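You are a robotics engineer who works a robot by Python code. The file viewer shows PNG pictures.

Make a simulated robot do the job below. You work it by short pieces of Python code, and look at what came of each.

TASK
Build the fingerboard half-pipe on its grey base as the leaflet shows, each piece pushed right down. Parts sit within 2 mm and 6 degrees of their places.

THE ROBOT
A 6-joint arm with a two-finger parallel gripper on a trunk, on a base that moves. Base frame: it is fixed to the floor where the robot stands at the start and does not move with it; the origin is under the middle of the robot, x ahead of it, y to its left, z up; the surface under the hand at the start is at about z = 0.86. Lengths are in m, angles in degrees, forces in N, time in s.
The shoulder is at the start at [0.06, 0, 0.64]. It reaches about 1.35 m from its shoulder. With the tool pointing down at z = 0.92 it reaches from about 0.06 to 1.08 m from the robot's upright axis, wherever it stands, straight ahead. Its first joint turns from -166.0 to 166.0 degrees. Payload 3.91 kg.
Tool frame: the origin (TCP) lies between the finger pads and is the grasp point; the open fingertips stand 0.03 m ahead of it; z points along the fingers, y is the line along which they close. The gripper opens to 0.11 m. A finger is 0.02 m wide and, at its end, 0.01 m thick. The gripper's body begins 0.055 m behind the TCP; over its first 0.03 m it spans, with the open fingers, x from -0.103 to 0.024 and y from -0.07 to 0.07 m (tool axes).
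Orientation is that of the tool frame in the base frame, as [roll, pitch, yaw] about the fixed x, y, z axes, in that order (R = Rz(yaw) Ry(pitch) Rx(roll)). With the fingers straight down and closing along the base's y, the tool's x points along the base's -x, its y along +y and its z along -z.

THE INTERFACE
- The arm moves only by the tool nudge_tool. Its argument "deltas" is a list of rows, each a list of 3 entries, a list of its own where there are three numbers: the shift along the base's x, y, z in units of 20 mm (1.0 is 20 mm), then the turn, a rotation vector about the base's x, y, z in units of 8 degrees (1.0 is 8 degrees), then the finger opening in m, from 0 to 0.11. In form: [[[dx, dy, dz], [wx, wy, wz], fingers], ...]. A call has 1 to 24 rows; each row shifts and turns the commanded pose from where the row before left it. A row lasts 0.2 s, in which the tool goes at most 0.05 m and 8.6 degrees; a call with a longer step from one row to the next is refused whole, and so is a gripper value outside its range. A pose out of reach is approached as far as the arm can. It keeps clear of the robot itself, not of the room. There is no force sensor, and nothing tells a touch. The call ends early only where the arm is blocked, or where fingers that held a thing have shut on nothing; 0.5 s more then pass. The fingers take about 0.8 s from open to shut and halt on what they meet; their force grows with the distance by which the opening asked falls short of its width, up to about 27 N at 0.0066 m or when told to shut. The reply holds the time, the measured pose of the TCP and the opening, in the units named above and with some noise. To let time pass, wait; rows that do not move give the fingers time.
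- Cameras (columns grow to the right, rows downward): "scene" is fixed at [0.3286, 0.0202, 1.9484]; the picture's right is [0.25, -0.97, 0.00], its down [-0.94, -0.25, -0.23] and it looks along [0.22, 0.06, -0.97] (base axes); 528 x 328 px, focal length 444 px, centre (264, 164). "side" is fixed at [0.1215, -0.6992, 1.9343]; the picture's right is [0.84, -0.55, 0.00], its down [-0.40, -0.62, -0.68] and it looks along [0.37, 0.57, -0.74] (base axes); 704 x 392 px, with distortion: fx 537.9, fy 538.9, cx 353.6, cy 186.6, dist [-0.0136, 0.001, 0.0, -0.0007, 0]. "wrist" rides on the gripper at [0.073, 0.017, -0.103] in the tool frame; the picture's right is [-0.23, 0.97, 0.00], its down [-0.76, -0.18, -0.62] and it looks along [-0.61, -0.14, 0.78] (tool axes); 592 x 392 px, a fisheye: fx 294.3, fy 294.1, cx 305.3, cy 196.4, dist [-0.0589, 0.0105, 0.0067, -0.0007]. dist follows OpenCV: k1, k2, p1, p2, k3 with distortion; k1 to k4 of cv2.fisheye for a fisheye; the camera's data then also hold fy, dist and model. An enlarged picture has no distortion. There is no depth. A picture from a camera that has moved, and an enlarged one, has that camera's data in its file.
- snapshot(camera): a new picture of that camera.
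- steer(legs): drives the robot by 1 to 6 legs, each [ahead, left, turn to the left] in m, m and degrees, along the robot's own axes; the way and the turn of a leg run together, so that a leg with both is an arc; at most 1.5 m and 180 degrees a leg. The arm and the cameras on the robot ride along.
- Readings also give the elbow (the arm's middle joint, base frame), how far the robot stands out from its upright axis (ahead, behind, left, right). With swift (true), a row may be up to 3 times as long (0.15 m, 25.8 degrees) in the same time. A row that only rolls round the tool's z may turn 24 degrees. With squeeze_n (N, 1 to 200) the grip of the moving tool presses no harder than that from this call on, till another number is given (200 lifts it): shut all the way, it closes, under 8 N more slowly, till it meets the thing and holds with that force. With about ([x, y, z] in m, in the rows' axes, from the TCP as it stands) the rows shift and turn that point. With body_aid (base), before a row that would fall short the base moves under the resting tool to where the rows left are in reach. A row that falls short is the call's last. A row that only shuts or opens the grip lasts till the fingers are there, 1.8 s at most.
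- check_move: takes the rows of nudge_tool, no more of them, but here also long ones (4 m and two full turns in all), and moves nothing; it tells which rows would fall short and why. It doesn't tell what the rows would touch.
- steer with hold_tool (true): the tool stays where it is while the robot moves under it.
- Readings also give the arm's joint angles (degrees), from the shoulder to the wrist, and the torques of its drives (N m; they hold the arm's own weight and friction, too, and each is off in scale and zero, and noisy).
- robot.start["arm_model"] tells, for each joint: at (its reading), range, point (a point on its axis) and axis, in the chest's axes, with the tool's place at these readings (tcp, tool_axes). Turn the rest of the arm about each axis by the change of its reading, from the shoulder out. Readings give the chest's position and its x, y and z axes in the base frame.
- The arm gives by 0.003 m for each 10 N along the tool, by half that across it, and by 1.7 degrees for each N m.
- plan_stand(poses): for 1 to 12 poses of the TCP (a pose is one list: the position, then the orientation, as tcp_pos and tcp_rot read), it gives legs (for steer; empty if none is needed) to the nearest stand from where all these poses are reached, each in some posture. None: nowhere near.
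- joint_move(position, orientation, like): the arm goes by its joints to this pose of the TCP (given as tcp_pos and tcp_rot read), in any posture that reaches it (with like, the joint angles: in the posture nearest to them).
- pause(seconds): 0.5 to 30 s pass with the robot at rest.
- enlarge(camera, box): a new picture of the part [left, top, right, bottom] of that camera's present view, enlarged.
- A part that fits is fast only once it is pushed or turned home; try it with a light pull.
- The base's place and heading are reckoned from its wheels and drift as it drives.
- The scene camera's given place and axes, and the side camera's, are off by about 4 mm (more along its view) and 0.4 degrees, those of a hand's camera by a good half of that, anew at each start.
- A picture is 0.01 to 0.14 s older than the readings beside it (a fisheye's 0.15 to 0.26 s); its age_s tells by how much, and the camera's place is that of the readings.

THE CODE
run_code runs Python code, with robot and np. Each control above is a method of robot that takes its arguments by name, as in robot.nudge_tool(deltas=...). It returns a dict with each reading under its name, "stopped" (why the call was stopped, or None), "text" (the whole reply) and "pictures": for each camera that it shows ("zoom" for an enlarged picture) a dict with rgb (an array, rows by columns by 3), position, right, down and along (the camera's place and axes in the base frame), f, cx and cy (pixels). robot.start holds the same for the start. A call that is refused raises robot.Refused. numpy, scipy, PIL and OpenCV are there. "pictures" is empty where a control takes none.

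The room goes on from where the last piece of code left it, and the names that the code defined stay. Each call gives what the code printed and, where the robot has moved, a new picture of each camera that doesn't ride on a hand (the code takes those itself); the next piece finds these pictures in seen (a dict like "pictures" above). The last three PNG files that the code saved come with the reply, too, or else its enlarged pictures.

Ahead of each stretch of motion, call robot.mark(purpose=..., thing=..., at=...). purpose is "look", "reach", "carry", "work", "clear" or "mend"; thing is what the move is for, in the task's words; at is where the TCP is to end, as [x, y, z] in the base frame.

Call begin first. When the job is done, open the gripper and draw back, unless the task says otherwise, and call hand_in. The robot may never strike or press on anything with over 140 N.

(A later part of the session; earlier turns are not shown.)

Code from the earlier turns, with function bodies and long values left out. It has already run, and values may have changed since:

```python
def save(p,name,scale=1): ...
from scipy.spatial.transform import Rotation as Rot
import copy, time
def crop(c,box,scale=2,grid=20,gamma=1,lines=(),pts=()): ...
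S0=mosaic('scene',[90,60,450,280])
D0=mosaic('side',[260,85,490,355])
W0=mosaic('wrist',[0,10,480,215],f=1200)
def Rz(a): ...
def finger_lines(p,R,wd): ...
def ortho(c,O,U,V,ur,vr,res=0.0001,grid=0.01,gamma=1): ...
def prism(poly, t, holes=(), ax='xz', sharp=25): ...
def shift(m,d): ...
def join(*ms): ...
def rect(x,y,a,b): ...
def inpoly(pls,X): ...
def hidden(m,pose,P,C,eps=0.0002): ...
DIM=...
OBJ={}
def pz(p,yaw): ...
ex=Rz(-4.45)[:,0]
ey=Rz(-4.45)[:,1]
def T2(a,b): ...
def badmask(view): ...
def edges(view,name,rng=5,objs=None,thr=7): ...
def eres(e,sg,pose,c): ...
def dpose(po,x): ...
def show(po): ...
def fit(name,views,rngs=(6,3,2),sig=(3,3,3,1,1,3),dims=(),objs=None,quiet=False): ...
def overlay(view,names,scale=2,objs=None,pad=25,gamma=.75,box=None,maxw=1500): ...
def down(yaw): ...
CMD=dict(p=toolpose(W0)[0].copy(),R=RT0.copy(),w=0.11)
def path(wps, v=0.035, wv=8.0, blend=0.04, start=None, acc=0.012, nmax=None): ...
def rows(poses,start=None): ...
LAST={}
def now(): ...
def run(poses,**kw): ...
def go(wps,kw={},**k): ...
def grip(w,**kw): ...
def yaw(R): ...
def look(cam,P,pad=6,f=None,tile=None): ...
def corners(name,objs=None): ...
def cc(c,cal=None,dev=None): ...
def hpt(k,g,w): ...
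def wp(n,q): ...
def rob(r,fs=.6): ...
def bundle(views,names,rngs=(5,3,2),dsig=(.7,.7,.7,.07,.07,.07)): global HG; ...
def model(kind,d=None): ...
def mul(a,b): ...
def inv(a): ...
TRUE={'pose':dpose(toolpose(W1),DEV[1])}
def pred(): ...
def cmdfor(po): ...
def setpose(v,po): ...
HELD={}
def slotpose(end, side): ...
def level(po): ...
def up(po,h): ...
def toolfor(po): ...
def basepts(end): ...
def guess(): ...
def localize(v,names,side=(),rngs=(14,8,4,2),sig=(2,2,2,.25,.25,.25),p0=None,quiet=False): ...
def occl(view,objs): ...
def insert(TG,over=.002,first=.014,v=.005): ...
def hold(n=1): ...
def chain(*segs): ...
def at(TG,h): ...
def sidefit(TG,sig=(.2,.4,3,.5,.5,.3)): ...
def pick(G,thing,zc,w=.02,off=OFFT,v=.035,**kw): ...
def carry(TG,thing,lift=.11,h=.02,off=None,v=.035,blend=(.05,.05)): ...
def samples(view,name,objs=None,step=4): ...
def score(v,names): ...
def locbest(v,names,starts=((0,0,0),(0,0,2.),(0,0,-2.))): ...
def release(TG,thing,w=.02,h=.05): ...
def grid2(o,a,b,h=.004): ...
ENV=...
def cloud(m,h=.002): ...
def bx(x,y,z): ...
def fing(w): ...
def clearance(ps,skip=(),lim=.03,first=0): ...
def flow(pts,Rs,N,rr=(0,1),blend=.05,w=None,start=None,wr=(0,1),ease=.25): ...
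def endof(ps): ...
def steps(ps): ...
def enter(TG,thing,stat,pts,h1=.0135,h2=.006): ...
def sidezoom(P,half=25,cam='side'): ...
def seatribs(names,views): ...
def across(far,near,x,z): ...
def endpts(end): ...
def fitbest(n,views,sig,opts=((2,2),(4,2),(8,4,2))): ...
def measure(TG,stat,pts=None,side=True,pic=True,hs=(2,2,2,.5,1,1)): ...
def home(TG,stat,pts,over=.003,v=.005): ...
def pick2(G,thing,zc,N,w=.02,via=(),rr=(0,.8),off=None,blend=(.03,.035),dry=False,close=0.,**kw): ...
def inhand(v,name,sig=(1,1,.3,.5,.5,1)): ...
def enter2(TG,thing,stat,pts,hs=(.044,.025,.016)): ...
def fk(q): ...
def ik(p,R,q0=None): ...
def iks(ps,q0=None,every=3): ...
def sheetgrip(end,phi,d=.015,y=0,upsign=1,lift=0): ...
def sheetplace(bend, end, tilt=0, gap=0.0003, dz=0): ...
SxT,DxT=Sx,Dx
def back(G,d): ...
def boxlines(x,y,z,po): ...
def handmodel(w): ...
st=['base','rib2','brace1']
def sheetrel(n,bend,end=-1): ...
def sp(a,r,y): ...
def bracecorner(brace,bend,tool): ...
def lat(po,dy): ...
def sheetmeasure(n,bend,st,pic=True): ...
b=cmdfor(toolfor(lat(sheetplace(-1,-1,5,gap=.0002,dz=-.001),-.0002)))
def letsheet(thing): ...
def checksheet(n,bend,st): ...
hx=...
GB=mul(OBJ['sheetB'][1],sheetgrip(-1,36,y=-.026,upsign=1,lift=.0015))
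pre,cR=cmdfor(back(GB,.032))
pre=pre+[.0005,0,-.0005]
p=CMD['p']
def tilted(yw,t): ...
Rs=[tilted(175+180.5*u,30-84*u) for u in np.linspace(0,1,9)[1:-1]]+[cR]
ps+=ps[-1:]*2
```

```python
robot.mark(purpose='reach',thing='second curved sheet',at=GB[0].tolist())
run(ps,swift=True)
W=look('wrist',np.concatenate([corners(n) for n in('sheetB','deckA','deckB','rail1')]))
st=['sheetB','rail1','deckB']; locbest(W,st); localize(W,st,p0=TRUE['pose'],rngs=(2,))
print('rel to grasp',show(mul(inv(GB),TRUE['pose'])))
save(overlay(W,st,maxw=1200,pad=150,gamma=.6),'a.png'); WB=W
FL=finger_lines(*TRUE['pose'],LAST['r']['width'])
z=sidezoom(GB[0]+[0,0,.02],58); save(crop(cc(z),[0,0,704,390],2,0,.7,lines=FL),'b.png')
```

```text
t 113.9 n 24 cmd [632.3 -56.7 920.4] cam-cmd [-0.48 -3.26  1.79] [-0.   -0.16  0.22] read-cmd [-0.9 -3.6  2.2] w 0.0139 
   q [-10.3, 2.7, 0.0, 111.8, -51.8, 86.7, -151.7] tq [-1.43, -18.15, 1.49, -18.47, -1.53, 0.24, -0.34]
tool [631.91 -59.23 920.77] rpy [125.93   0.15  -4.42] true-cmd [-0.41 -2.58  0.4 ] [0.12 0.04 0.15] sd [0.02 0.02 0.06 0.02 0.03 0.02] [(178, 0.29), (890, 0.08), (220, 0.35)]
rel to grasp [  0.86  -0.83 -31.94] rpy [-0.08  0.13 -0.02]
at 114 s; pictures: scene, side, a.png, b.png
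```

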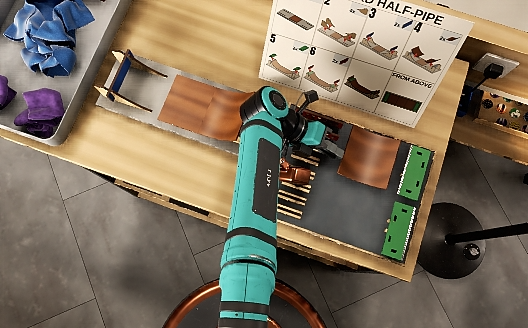

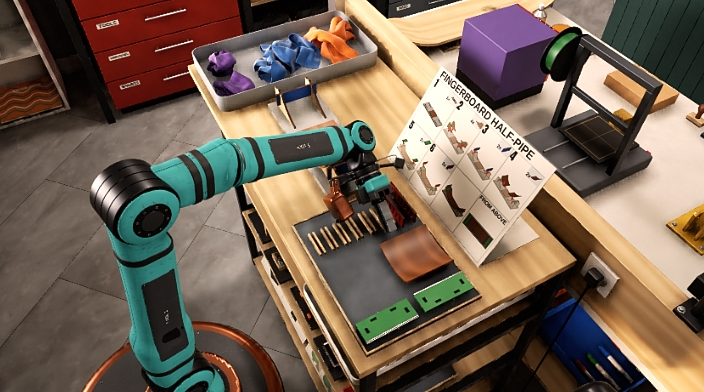

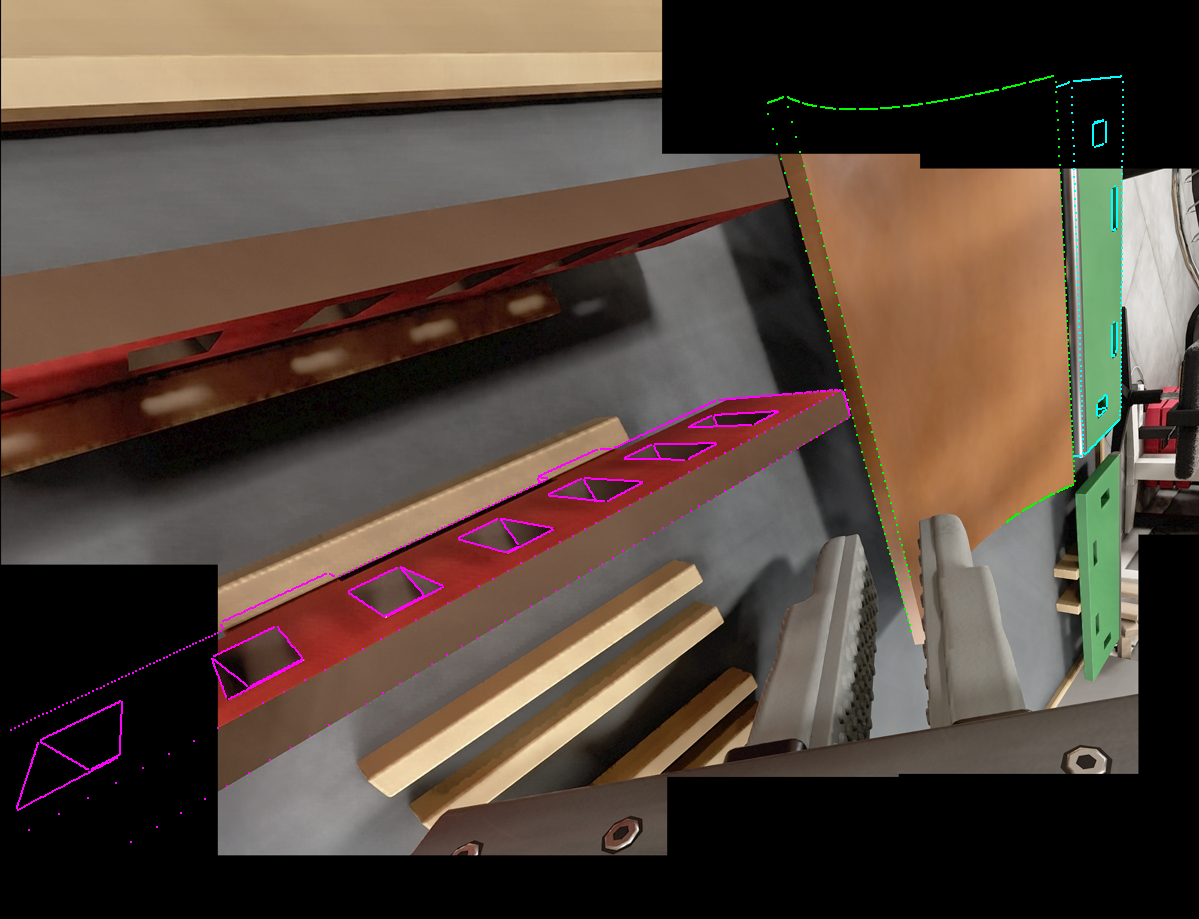

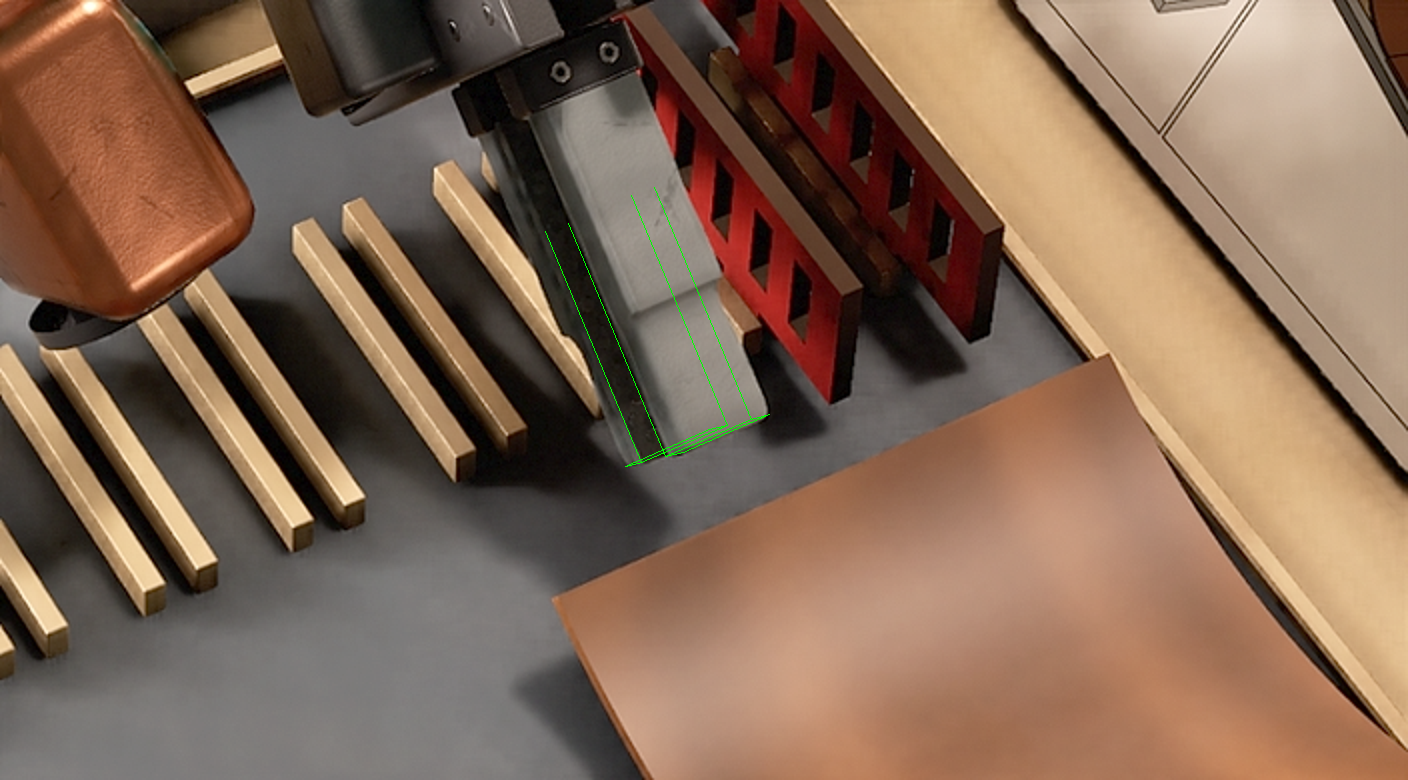

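```python
GB=mul(OBJ['sheetB'][1],sheetgrip(-1,34,y=-.026,upsign=1,lift=.0018))
robot.mark(purpose='reach',thing='second curved sheet',at=GB[0].tolist())
run(chain(([(*cmdfor(back(GB,.02)),.014),(*cmdfor(GB),.014)],dict(v=.008,acc=.006,blend=.004)),1,0.))
W=look('wrist',np.concatenate([corners(n) for n in('sheetB','deckA','deckB','rail1')]))
st=['rail1','deckB','deckA']; locbest(W,st); localize(W,st,p0=TRUE['pose'],rngs=(2,))
print('rel to grasp',show(mul(inv(GB),TRUE['pose'])))
Sx=look('scene',corners('sheetB'),pad=8);Dx=look('side',corners('sheetB'),pad=8); Sx['hand']=Dx['hand']=W['hand']
fit('sheetB',[W,Sx,Dx],rngs=(10,6,3,2),sig=(3,3,3,5,2,2)); HELD.update(n='sheetB',rel=mul(inv(TRUE['pose']),OBJ['sheetB'][1])); print(show(HELD['rel']))
save(overlay(Dx,['sheetB'],1.3,pad=80),'a.png')
HELD['rel']=(np.array([HELD['rel'][0][0],.0128,.0746]),Rot.from_euler('xyz',[180,-65.1,90],degrees=True).as_matrix())
TG=sheetplace(1,-1,0); HV=up(sheetplace(1,-1,5,gap=.002),.02)
cp,cR=cmdfor(toolfor(HV)); cp=cp-[0,.002,0]; p=CMD['p']
ps=flow([p+[0,0,.19],np.r_[cp[:2],1.10],cp],[cR],22,rr=(.1,.7),blend=[.11,.10],ease=.17); ps+=ps[-1:]*2
print(steps(ps)); clearance(ps,lim=.04); iks(ps,every=3); print(robot.check_move(deltas=rows(ps))['text'])
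```

```text
t 115.8 n 7 cmd [629.3 -82.5 901.9] cam-cmd [-1.83 -3.6   3.29] [-0.83  0.22 -0.15] read-cmd [-0.5 -4.1  3.8] w 0.0043 
   q [-8.3, 3.2, 0.0, 114.0, -54.9, 85.4, -150.5] tq [-2.64, -15.73, 0.37, -16.3, 0.3, -0.47, -0.4]
tool [628.08 -85.81 903.17] rpy [123.59   0.37  -4.87] true-cmd [-1.26 -3.32  1.26] [-0.27  0.23 -0.17] sd [0.02 0.02 0.05 0.02 0.02 0.02] [(839, 0.13), (229, 0.23), (263, 0.39)]
rel to grasp [-0.79  1.16  0.18] rpy [-0.41 -0.36  0.05]
sheetB [ 650.   -160.15  875.03] rpy [ -0.3   -0.07 -95.33] d [ 0.96 -1.06 -2.27 -0.07  0.1  -0.79] sd [0.04 0.06 0.04 0.03 0.04 0.04] [(112, 0.25), (294, 0.83), (228, 0.41)]
[28.34 16.66 75.62] rpy [179.38 -56.33  90.82]
max step 42 mm 2.0 deg
   ('body', 'tray') [(0, 31)]
   ('body', 'table') [(0, 38)]
   ('body', 'holders') [(0, 22)]
   ('body', 'rail1') [(0, 16), (1, 18)]
   ('box', 'tray') [(0, 34)]
   ('box', 'holders') [(0, 24)]
   ('wrist', 'rib1') [(0, 29)]
   ('wrist', 'rib2') [(0, 29)]
   ('wrist', 'rail1') [(0, 27)]
   ('fingers', 'tray') [(0, 20)]
   ('fingers', 'table') [(0, 26)]
   ('fingers', 'holders') [(0, 33)]
   ('fingers', 'rail1') [(0, 28), (1, 30)]
   ('held', 'tray') [(0, 10), (1, 32)]
   ('held', 'table') [(0, 17), (1, 38), (21, 37), (22, 37), (23, 37)]
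   ('held', 'rail1') [(0, 24), (1, 28)]
   ('held', 'rail2') [(0, 24), (1, 28)]
   ('held', 'deckA') [(0, 35)]
   ('held', 'deckB') [(0, 28), (1, 35)]
   ('fingers', 'rib4') [(20, 22), (21, 13), (22, 13), (23, 13)]
   ('fingers', 'brace2') [(20, 23), (21, 15), (22, 15), (23, 15)]
   ('held', 'base') [(20, 26), (21, 16), (22, 16), (23, 16)]
   ('held', 'rib3') [(20, 25), (21, 19), (22, 19), (23, 19)]
   ('held', 'rib4') [(20, 25), (21, 19), (22, 19), (23, 19)]
   ('held', 'brace2') [(20, 30), (21, 24), (22, 24), (23, 24)]
0 [  -9.    3.  113.  -54.   86. -151.] elbow [0.14 0.01 1.23] wrist [0.64 0.09 1.03]
3 [  -8.    0.  105.  -51.   91. -160.] elbow [0.11 0.01 1.23] wrist [0.64 0.08 1.13]
6 [ -14.    1.   94.  -44.  100. -163.] elbow [0.11 0.01 1.23] wrist [0.65 0.15 1.23]
9 [ -24.    5.   88.  -37.  106. -156.] elbow [0.15 0.04 1.23] wrist [0.65 0.26 1.25]
12 [ -32.   10.   79.  -29.  110. -149.] elbow [0.19 0.08 1.21] wrist [0.65 0.37 1.27]
15 [ -38.   18.   68.  -23.  114. -142.] elbow [0.23 0.14 1.19] wrist [0.66 0.48 1.28]
18 [ -44.   25.   63.  -21.  113. -136.] elbow [0.27 0.2  1.16] wrist [0.66 0.58 1.22]
21 [ -44.   25.   70.  -20.  107. -133.] elbow [0.27 0.2  1.16] wrist [0.66 0.58 1.16]
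23 [ -44.   25.   70.  -20.  107. -133.] elbow [0.27 0.2  1.16] wrist [0.66 0.58 1.16]
would fall short: row 9, 10, 11, 12, 13, 14, 15, 16, 17 (row 9: the arm would meet the robot's body; short by 0.028 m and 1.0 degrees; another posture of the arm reaches the last pose; with body_aid the robot looks for a place from which the rows are in reach)
at 116 s; pictures: scene, side, a.png
```

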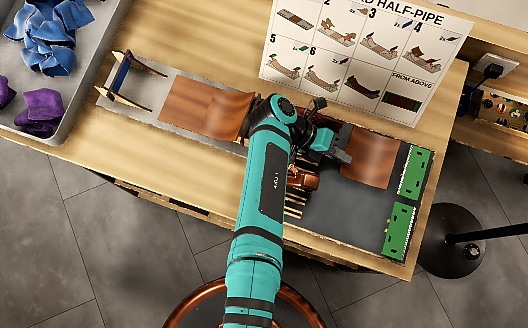

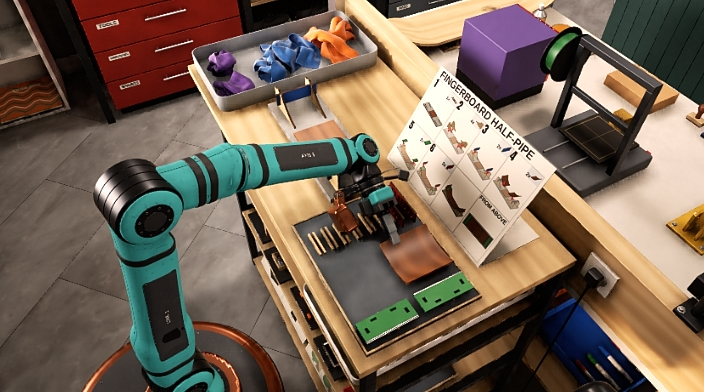

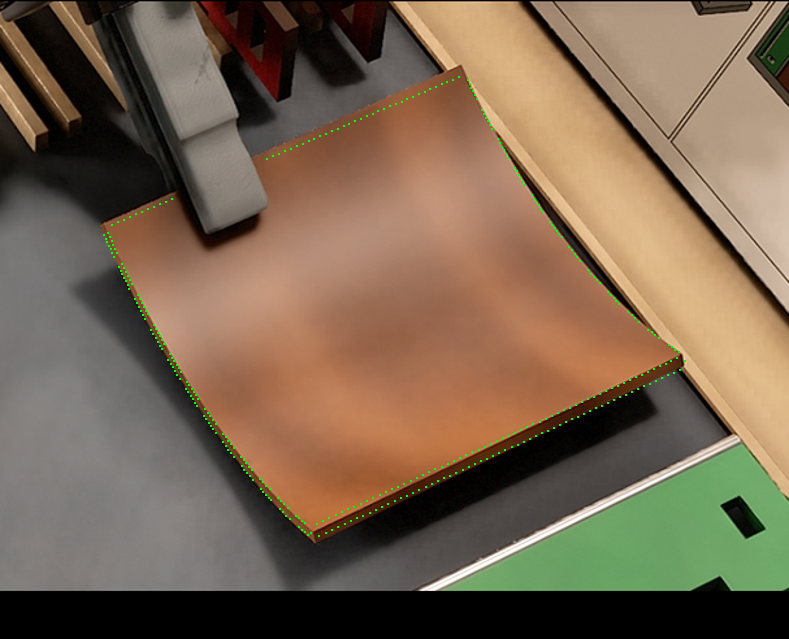

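```python
HELD['rel']=(np.array([.0268,.0128,.0746]),Rot.from_euler('xyz',[180,-65.1,90],degrees=True).as_matrix())
cp,cR=cmdfor(toolfor(HV)); cp=cp-[0,.002,0]; p=CMD['p']
ps=flow([p+[0,0,.185],np.r_[cp[:2],1.085],cp],[Rz(-20)@tilted(355.3,-32),cR],22,rr=(.1,.85),blend=[.11,.10],ease=.17); ps+=ps[-1:]*2
print(steps(ps)); clearance(ps,lim=.04,first=2); iks(ps,every=3)
fin=cmdfor(toolfor(sheetplace(1,-1,5))); out=(fin[0]-.045*fin[1][:,2],fin[1])
print(robot.check_move(deltas=rows(ps[:-2]+[(*fin,0.),(*out,0.)]))['text'])
```

```text
max step 41 mm 3.1 deg
   ('fingers', 'rib4') [(20, 22), (21, 14), (22, 14), (23, 14)]
   ('fingers', 'brace2') [(20, 23), (21, 15), (22, 15), (23, 15)]
   ('held', 'base') [(20, 26), (21, 16), (22, 16), (23, 16)]
   ('held', 'rib3') [(20, 25), (21, 19), (22, 19), (23, 19)]
   ('held', 'rib4') [(20, 25), (21, 19), (22, 19), (23, 19)]
   ('held', 'brace2') [(20, 30), (21, 24), (22, 24), (23, 24)]
   ('held', 'table') [(21, 37), (22, 37), (23, 37)]
0 [  -9.    3.  113.  -54.   86. -151.] elbow [0.14 0.01 1.23] wrist [0.64 0.09 1.03]
3 [  -8.    1.  104.  -49.   92. -158.] elbow [0.12 0.01 1.23] wrist [0.65 0.08 1.13]
6 [ -13.    3.   92.  -41.  105. -156.] elbow [0.13 0.02 1.23] wrist [0.67 0.14 1.23]
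9 [ -21.    7.   85.  -30.  111. -144.] elbow [0.17 0.04 1.22] wrist [0.68 0.24 1.25]
12 [ -29.   12.   78.  -21.  115. -134.] elbow [0.21 0.08 1.21] wrist [0.69 0.34 1.26]
15 [ -37.   18.   69.  -21.  116. -135.] elbow [0.24 0.14 1.19] wrist [0.68 0.47 1.26]
18 [ -43.   25.   64.  -21.  113. -136.] elbow [0.27 0.2  1.16] wrist [0.67 0.57 1.22]
21 [ -44.   25.   70.  -20.  107. -134.] elbow [0.27 0.2  1.16] wrist [0.67 0.58 1.16]
23 [ -44.   25.   70.  -20.  107. -134.] elbow [0.27 0.2  1.16] wrist [0.67 0.58 1.16]
would fall short: row 8, 9, 10, 11, 12, 13, 14, 15, 16 (row 8: the arm would meet the robot's body; short by 0.016 m and 1.0 degrees; another posture of the arm reaches the last pose; with body_aid the robot looks for a place from which the rows are in reach)
at 116 s; pictures: scene, side
```

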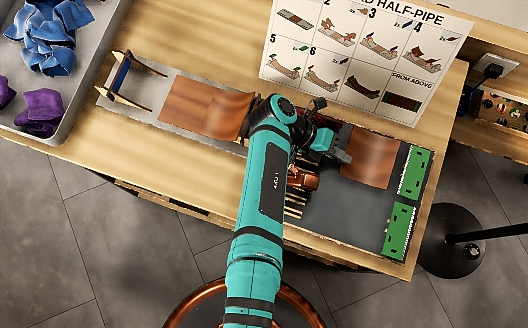

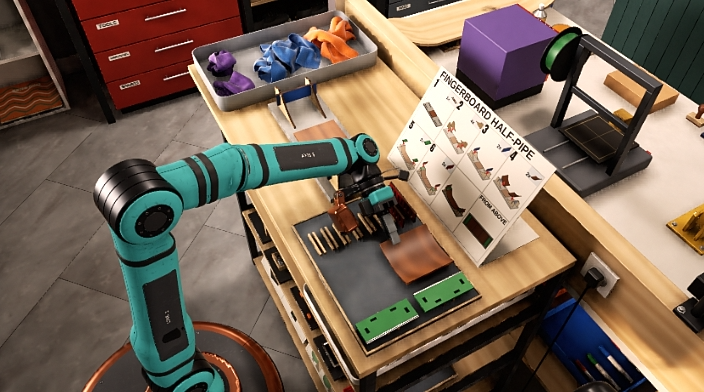

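```python
Ry=lambda a:Rot.from_euler('y',a,degrees=True).as_matrix()
ps=flow([p+[0,0,.185],np.r_[cp[:2],1.07],cp],[Ry(-13)@tilted(350,-32),cR],22,rr=(.1,.92),blend=[.11,.10],ease=.17); ps+=ps[-1:]*2
print(steps(ps)); clearance(ps,lim=.04,first=2); iks(ps,every=3)
t=robot.check_move(deltas=rows(ps[:-2]+[(*fin,0.),(*out,0.)]))['text']; print(t)
```

```text
max step 40 mm 2.6 deg
   ('fingers', 'rib4') [(20, 22), (21, 14), (22, 14), (23, 14)]
   ('fingers', 'brace2') [(20, 23), (21, 15), (22, 15), (23, 15)]
   ('held', 'base') [(20, 26), (21, 16), (22, 16), (23, 16)]
   ('held', 'rib3') [(20, 25), (21, 19), (22, 19), (23, 19)]
   ('held', 'rib4') [(20, 25), (21, 19), (22, 19), (23, 19)]
   ('held', 'brace2') [(20, 30), (21, 24), (22, 24), (23, 24)]
   ('held', 'table') [(21, 37), (22, 37), (23, 37)]
0 [  -9.    3.  113.  -54.   86. -151.] elbow [0.14 0.01 1.23] wrist [0.64 0.09 1.03]
3 [  -8.   -0.  106.  -51.   89. -158.] elbow [0.1  0.   1.23] wrist [0.64 0.08 1.13]
6 [ -14.   -0.   96.  -45.   96. -157.] elbow [0.1  0.01 1.23] wrist [0.63 0.15 1.22]
9 [ -24.    2.   92.  -38.   98. -147.] elbow [0.12 0.03 1.23] wrist [0.63 0.25 1.24]
12 [ -32.    7.   86.  -33.   99. -137.] elbow [0.16 0.06 1.22] wrist [0.62 0.35 1.25]
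15 [ -39.   14.   76.  -28.  105. -134.] elbow [0.21 0.12 1.2 ] wrist [0.63 0.46 1.25]
18 [ -44.   24.   66.  -23.  111. -134.] elbow [0.26 0.19 1.16] wrist [0.66 0.57 1.22]
21 [ -44.   25.   70.  -20.  107. -134.] elbow [0.27 0.2  1.16] wrist [0.67 0.58 1.16]
23 [ -44.   25.   70.  -20.  107. -134.] elbow [0.27 0.2  1.16] wrist [0.67 0.58 1.16]
every row is in reach
at 116 s; pictures: scene, side
```

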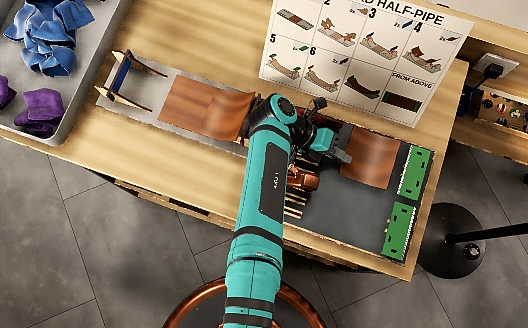

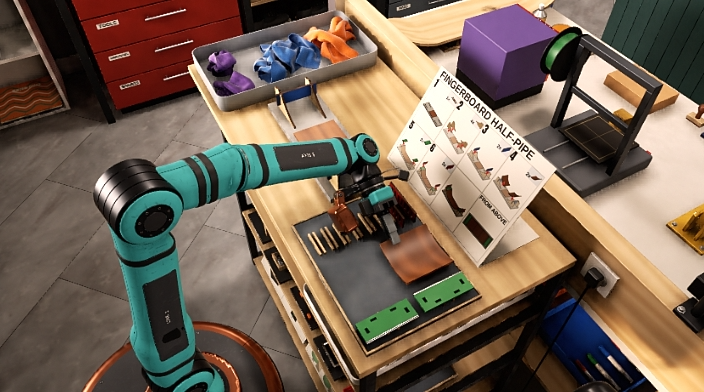

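```python
robot.mark(purpose='carry',thing='second curved sheet',at=toolfor(sheetplace(1,-1,5))[0].tolist())
run(ps)
st=['base','rib3','rib4','brace2']; OBJ['sheetB'][1]=mul(guess(),HELD['rel'])
W=look('wrist',np.concatenate([basepts(1),endpts(1),corners('sheetB')])); locbest(W,st); localize(W,st,p0=TRUE['pose'],rngs=(2,))
Sx=look('scene',corners('sheetB'),pad=10);Dx=look('side',corners('sheetB'),pad=10); Sx['hand']=Dx['hand']=W['hand']
fitbest('sheetB',[W,Sx,Dx],(2,3,3,3,2,2),opts=((4,2),(8,4,2),(14,8,4,2))); HELD['rel']=mul(inv(TRUE['pose']),OBJ['sheetB'][1]); print('in hand',show(HELD['rel'])); sheetrel('sheetB',1)
save(overlay(W,['sheetB']+st,maxw=1000,pad=100,gamma=.6),'a.png');save(overlay(Dx,['sheetB'],pad=60),'b.png');save(overlay(Sx,['sheetB'],pad=60),'c.png')
for t in(4,5,6,7): print(t,bracecorner('brace2',1,toolfor(sheetplace(1,-1,t,gap=.0002,dz=-.001))))
```

```text
t 121.1 n 24 cmd [658.2 482.4 980.1] cam-cmd [-1.92 -1.93  1.33] [-0.08 -0.22 -0.15] read-cmd [-1.7 -1.6  2.1] w 0.0027 
   q [-44.0, 24.2, 0.0, 70.4, -20.4, 107.3, -133.4] tq [-1.41, -33.69, 0.96, -19.98, -0.91, 0.25, -0.34]
tool [656.29 482.71 980.76] rpy [150.19  -0.26  -4.81] true-cmd [-1.87  0.32  0.63] [-0.01 -0.05 -0.07] sd [0.03 0.05 0.08 0.04 0.03 0.02] [(135, 0.23), (437, 0.18), (111, 0.09), (212, 0.25)]
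in hand [27.62 12.83 75.62] rpy [-178.73  -65.04   88.78]
low [57.8 63.9 23.7]; low [ 58.7 -66.1  25.2]; top [156.   65.4  93.1]; top [157.  -64.5  94.6]
4 [ 27.  -14.5  14.7]
5 [ 27.  -16.4  15.9]
6 [ 27.  -18.2  17.1]
7 [ 27.  -20.1  18.3]
at 121 s; pictures: scene, side, a.png, b.png, c.png
```

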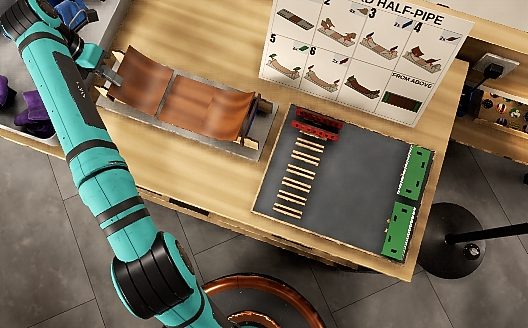

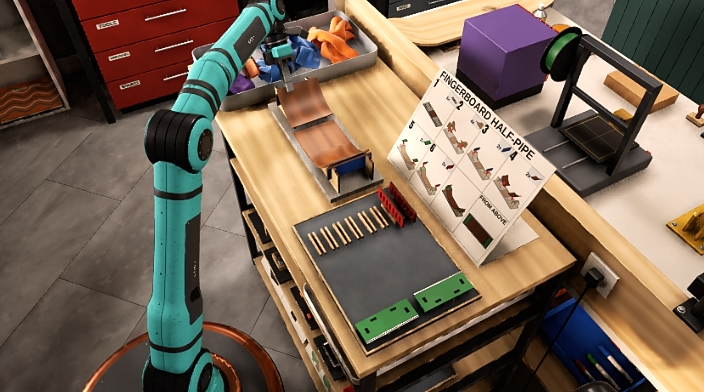

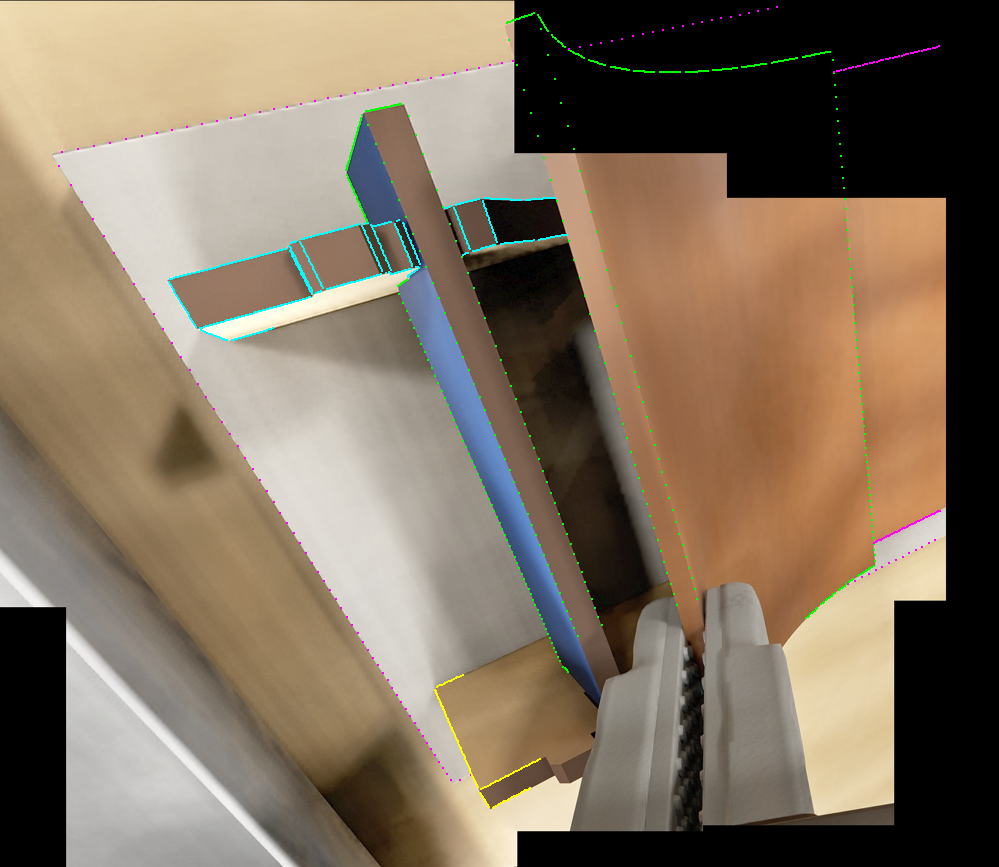

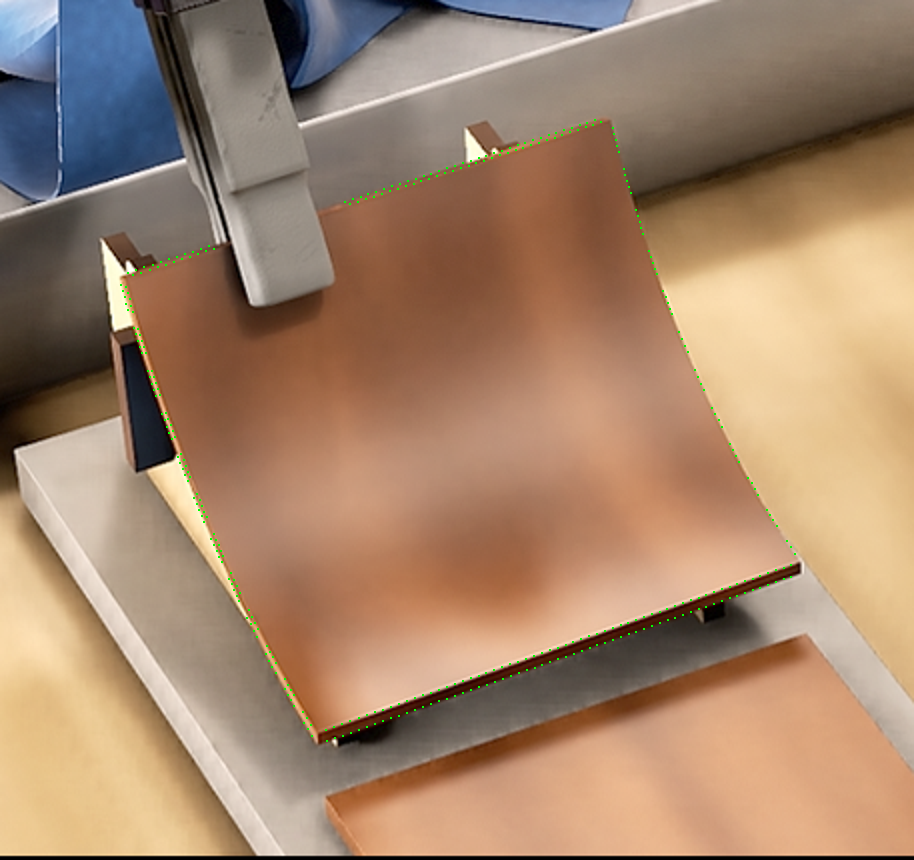

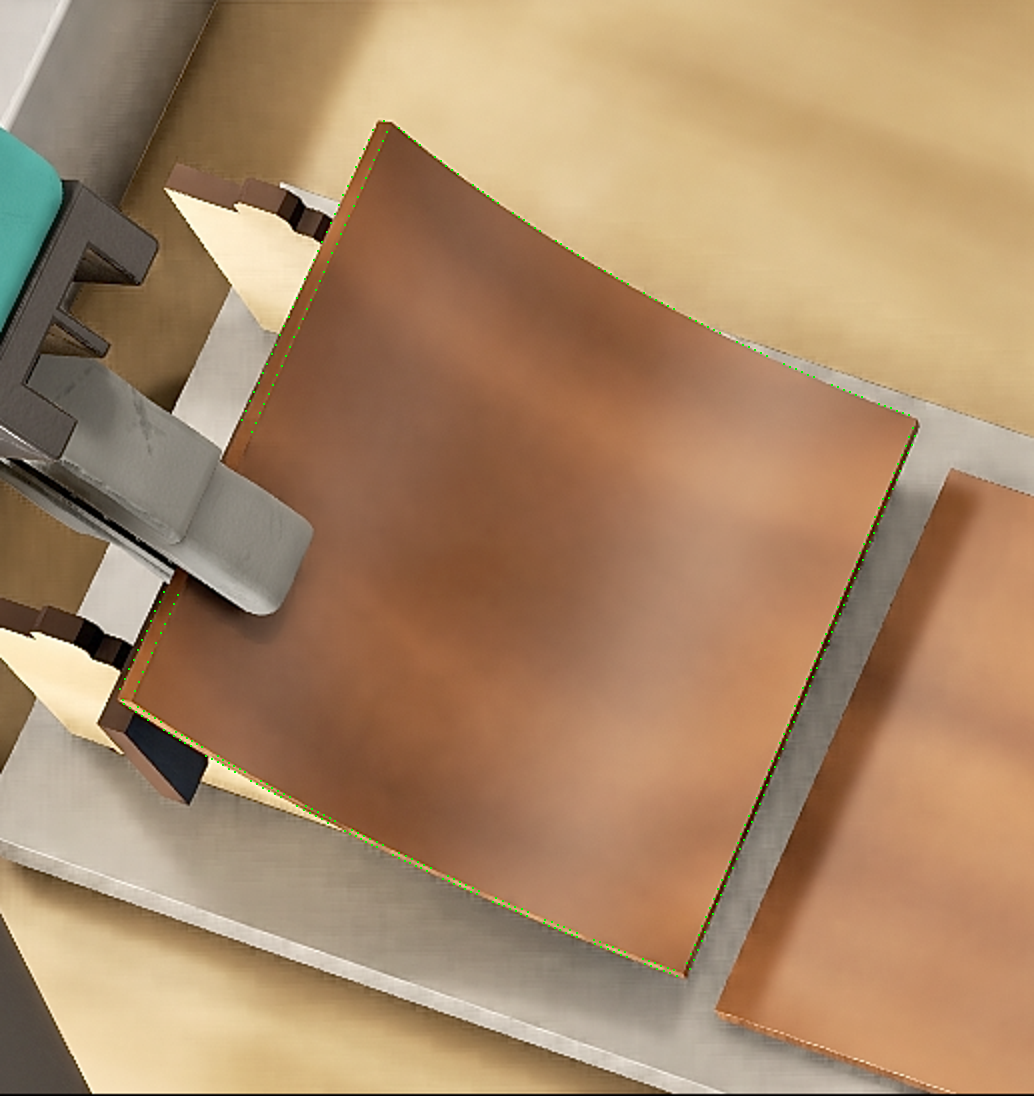

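```python
a=cmdfor(toolfor(lat(sheetplace(1,-1,5.8,gap=.0025,dz=.008),-.0001)));b=cmdfor(toolfor(lat(sheetplace(1,-1,5.8,gap=.002,dz=.0005),-.0001)))
robot.mark(purpose='carry',thing='second curved sheet',at=toolfor(sheetplace(1,-1,5.8))[0].tolist())
run(chain(([(*a,0.),(*b,0.)],dict(v=.005,acc=.004,blend=.002)),3))
sheetmeasure('sheetB',1,st)
o2=copy.deepcopy(OBJ); keep=OBJ['sheetB'][1]; fit('sheetB',[LAST['S']]+LAST['D'],rngs=(3,2)); sheetrel('sheetB',1); OBJ['sheetB'][1]=keep
```

```text
t 122.6 n 7 cmd [658.7 480.2 963.9] cam-cmd [-2.69 -1.97  1.09] [ 0.05  0.04 -0.06] read-cmd [-1.8 -1.7  2.7] w 0.0027 
   q [-43.6, 24.1, 0.0, 72.0, -19.1, 105.9, -133.0] tq [-1.28, -33.62, 0.34, -20.14, -0.97, 0.27, -0.26]
tool [656.88 480.   965.01] rpy [150.86   0.71  -5.29] true-cmd [-1.84 -0.25  1.13] [ 0.12  0.22 -0.12] sd [0.02 0.04 0.07 0.03 0.03 0.02] [(188, 0.21), (470, 0.2), (72, 0.08), (212, 0.28)]
in hand [27.57 12.82 75.73] rpy [-178.69  -65.01   88.77]
low [56.4 65.4  7.2]; low [ 56.2 -64.6   6.6]; top [153.8  65.   77.7]; top [153.7 -65.   77.1]
brace corner [ 27.  -17.7  19.1]
sheetB [679.11 429.67 904.75] rpy [ -0.49  35.85 -95.2 ] d [-0.03  0.02 -0.03 -0.02  0.15  0.08] sd [0.05 0.07 0.11 0.1  0.08 0.06] [(356, 0.1), (250, 0.11)]
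low [56.3 65.4  7.4]; low [ 56.3 -64.6   6.5]; top [153.8  64.9  77.8]; top [153.8 -65.1  76.9]
at 123 s; pictures: scene, side, a.png
```

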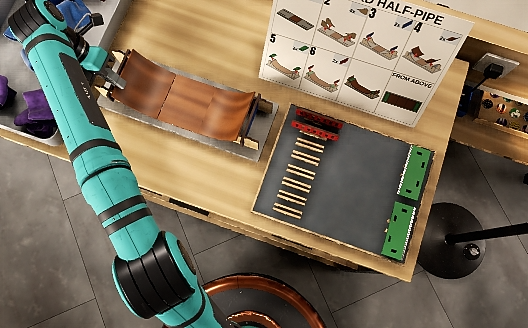

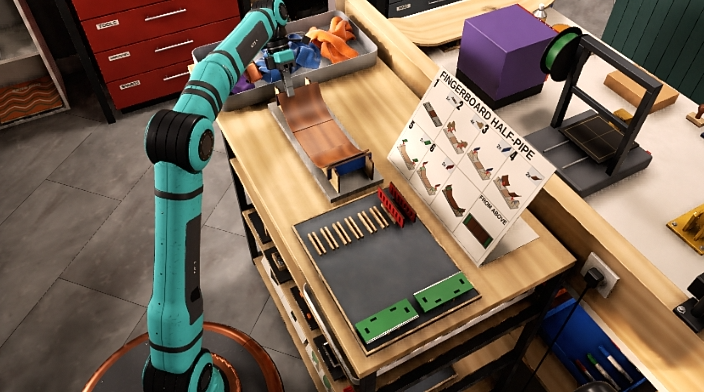

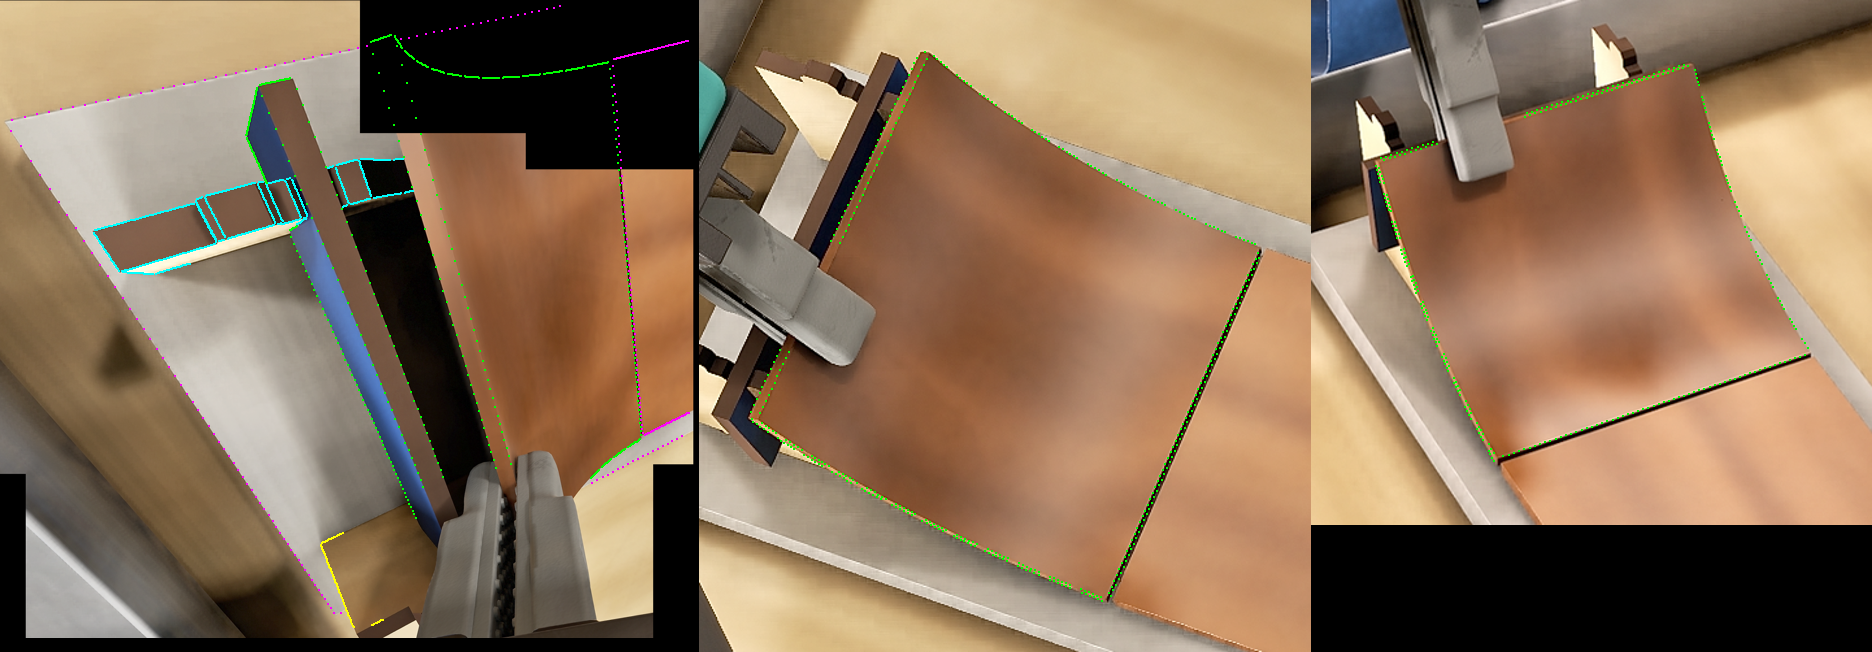

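```python
B_=OBJ['base'][1][1]
run(chain(([(CMD['p']+B_@np.array([-.0013,-.0002,-.0013]),None,0.)],dict(v=.002,acc=.002)),1))
letsheet('second curved sheet')
HELD.clear(); OBJ['sheetB'][1]=sheetplace(1,-1,0,dz=0)
checksheet('sheetB',1,st)
fit('sheetB',[LAST['S']]+LAST['D'],rngs=(3,2)); sheetrel('sheetB',1)
save(crop(sidezoom(OBJ['sheetB'][1][0]+[-.02,0,0],36),[0,0,704,390],2,0,.7),'b.png')
```

```text
t 123.1 n 2 cmd [658.8 478.9 962.6] cam-cmd [-2.83 -0.73  2.58] [ 0.2   0.09 -0.18] read-cmd [-1.1 -1.1  3.2] w 0.0027 
   q [-43.5, 24.1, 0.0, 72.1, -19.1, 105.8, -133.0] tq [-1.47, -34.16, 1.22, -20.16, -0.95, 0.2, -0.27]
t 125.7 n 11 cmd [661.  498.3 997.5] cam-cmd [-1.11 -1.66  1.9 ] [ 0.01  0.14 -0.14] read-cmd [ 0.5 -1.1  3.6] w 0.0111 
   q [-44.3, 25.8, 0.0, 65.8, -19.3, 110.4, -133.9] tq [-1.78, -34.82, 1.45, -19.78, -0.89, 0.13, -0.22]
tool [660.1  497.01 998.81] rpy [150.78   0.77  -5.28] true-cmd [-0.94 -1.29  1.29] [ 0.05  0.29 -0.11] sd [0.04 0.06 0.11 0.04 0.03 0.03] [(215, 0.18), (301, 0.12), (94, 0.03), (206, 0.27)]
low [54.7 64.7  6.1]; low [ 54.7 -65.3   6. ]; top [158.9  64.7  66.2]; top [158.9 -65.3  66.1]
[ 0.43  0.29 -0.1 ] rpy [-0.04 -0.02 -0.02]
sheetB [679.59 429.96 898.09] rpy [ -0.36  30.04 -95.  ] d [-0.11 -0.08  0.3   0.08  0.26  0.09] sd [0.06 0.09 0.14 0.13 0.09 0.06] [(327, 0.09), (249, 0.19)]
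low [54.6 64.8  6.6]; low [ 54.8 -65.2   5.9]; top [158.7  64.6  66.8]; top [158.9 -65.4  66.1]
at 126 s; pictures: scene, side, a.png, b.png
```

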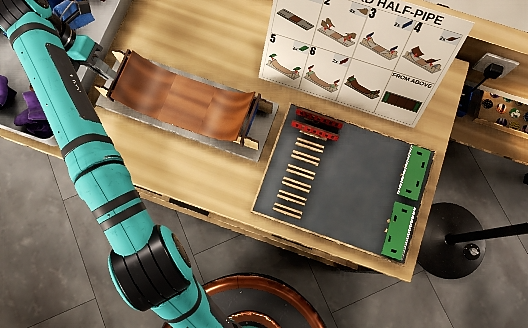

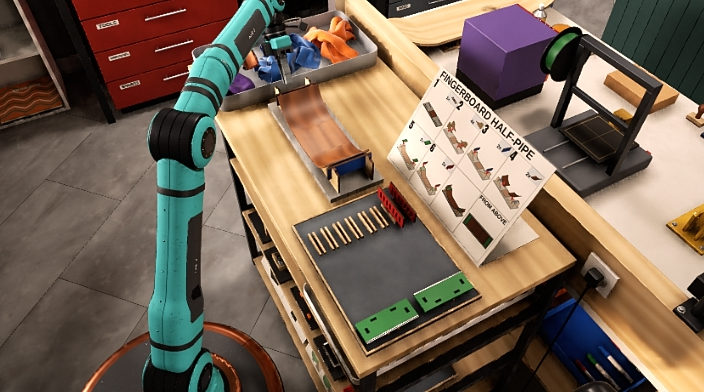

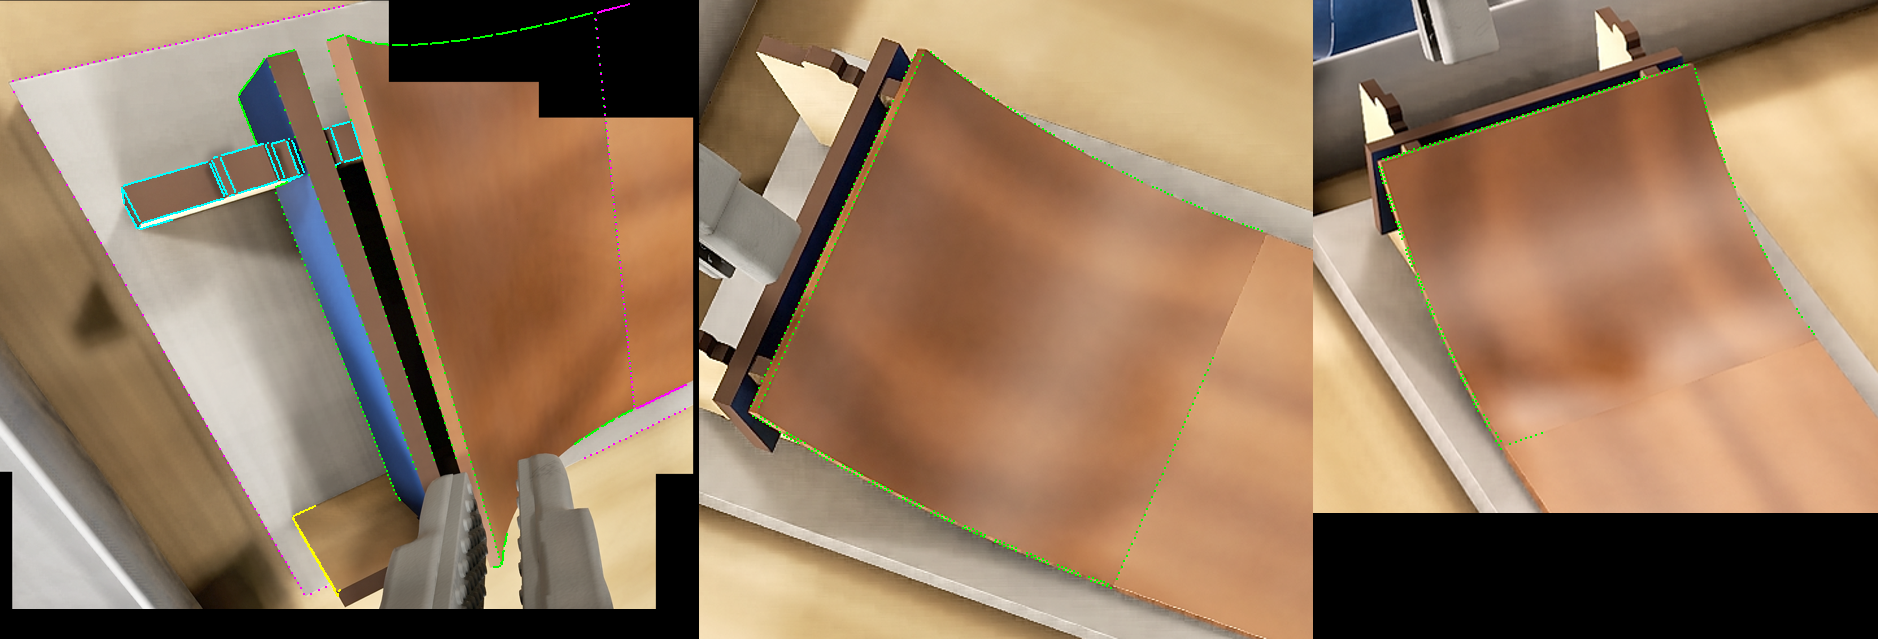

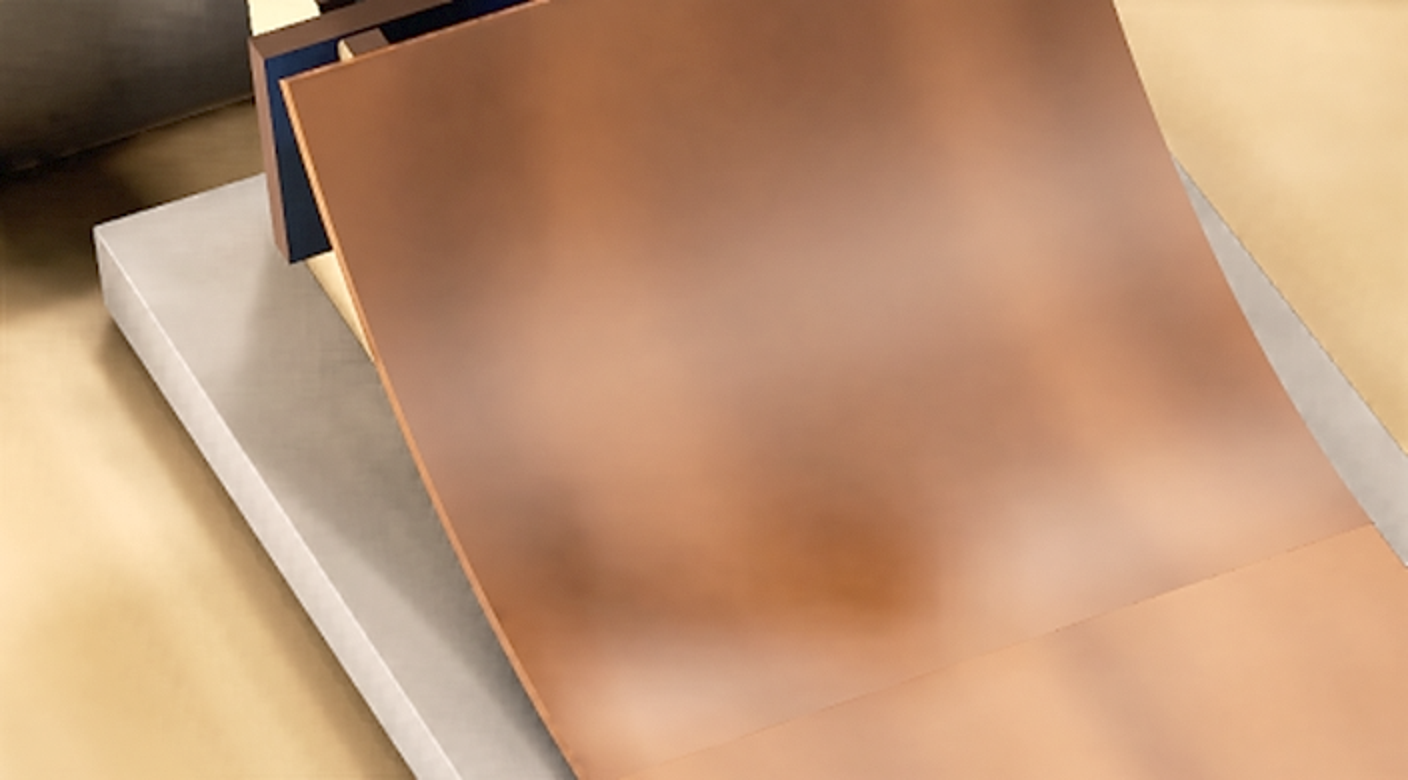

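```python
_model1=model
def model(kind,d=None):
    m=_model1(kind,d)
    if kind=='deck':
        f=(d or DIM[kind])['f']/1000; m['segs']=m['segs'][~(m['segs'][:,:,0]<f+1e-4).all(1)]
        sg=m['segs']; m['segs']=sg[~((sg[:,:,2]<-1e-3).any(1)&(abs(sg[:,:,1])<.06).all(1))]
    return m
DIM['deck']['t']=5.5
fit('deckB',[S0,D0,SxT,DxT,WB],rngs=(3,2,2),dims=['t','L','b','hl','hw','s','ru','rs','rl','rw'],sig=(2,2,2,.2,.2,1))
fit('deckA',[S0,D0,SxT,DxT,WB,W0],rngs=(3,2,2),dims=['t','L','b','hl','hw','s','ru','rs','rl','rw'],sig=(2,2,2,.2,.2,1))
ims=[]
for n,sg in(('deckB',-1),('deckA',1)):
    p,R=OBJ[n][1]; ims.append(ortho(cc(DxT),p+R[:,1]*.0651*sg,R[:,0],R[:,2],(-.035,.035),(-.012,.008),res=.00005,grid=.005,gamma=.5))
p,R=OBJ['deckA'][1]; ims.append(ortho(cc(SxT),p,R[:,0],R[:,1],(-.035,.035),(-.02,.02),res=.00005,grid=.005,gamma=.7))
save(np.vstack(ims),'a.png')
save(overlay(WB,['deckA'],3,pad=60,gamma=.5),'b.png')
```

```text
deckB [ 640.   -272.86  885.99] rpy [ -0.1    0.14 -94.53] d [-0.09  0.34  0.25  0.35  0.07 -0.01] sd [0.03 0.07 0.04 0.1  0.04 0.03] [(211, 0.09), (278, 0.09), (187, 0.09), (282, 0.11), (165, 0.08)]
{'t': np.float64(5.75), 'L': np.float64(130.02), 'b': np.float64(25.49), 'hl': np.float64(12.95), 'hw': np.float64(7.12), 's': np.float64(50.04), 'ru': np.float64(16.02), 'rs': np.float64(25.02), 'rl': np.float64(14.93), 'rw': np.float64(5.89)}
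deckA [ 491.57 -264.59  886.29] rpy [ 0.15 -0.2  86.58] d [-0.07 -0.39  0.32 -0.64  0.09  0.06] sd [0.02 0.05 0.03 0.08 0.03 0.03] [(270, 0.09), (235, 0.11), (241, 0.14), (233, 0.11), (237, 0.99), (325, 0.36)]
{'t': np.float64(5.7), 'L': np.float64(130.04), 'b': np.float64(25.5), 'hl': np.float64(12.97), 'hw': np.float64(7.08), 's': np.float64(50.08), 'ru': np.float64(15.96), 'rs': np.float64(25.03), 'rl': np.float64(14.95), 'rw': np.float64(5.87)}
at 126 s; pictures: a.png, b.png
```

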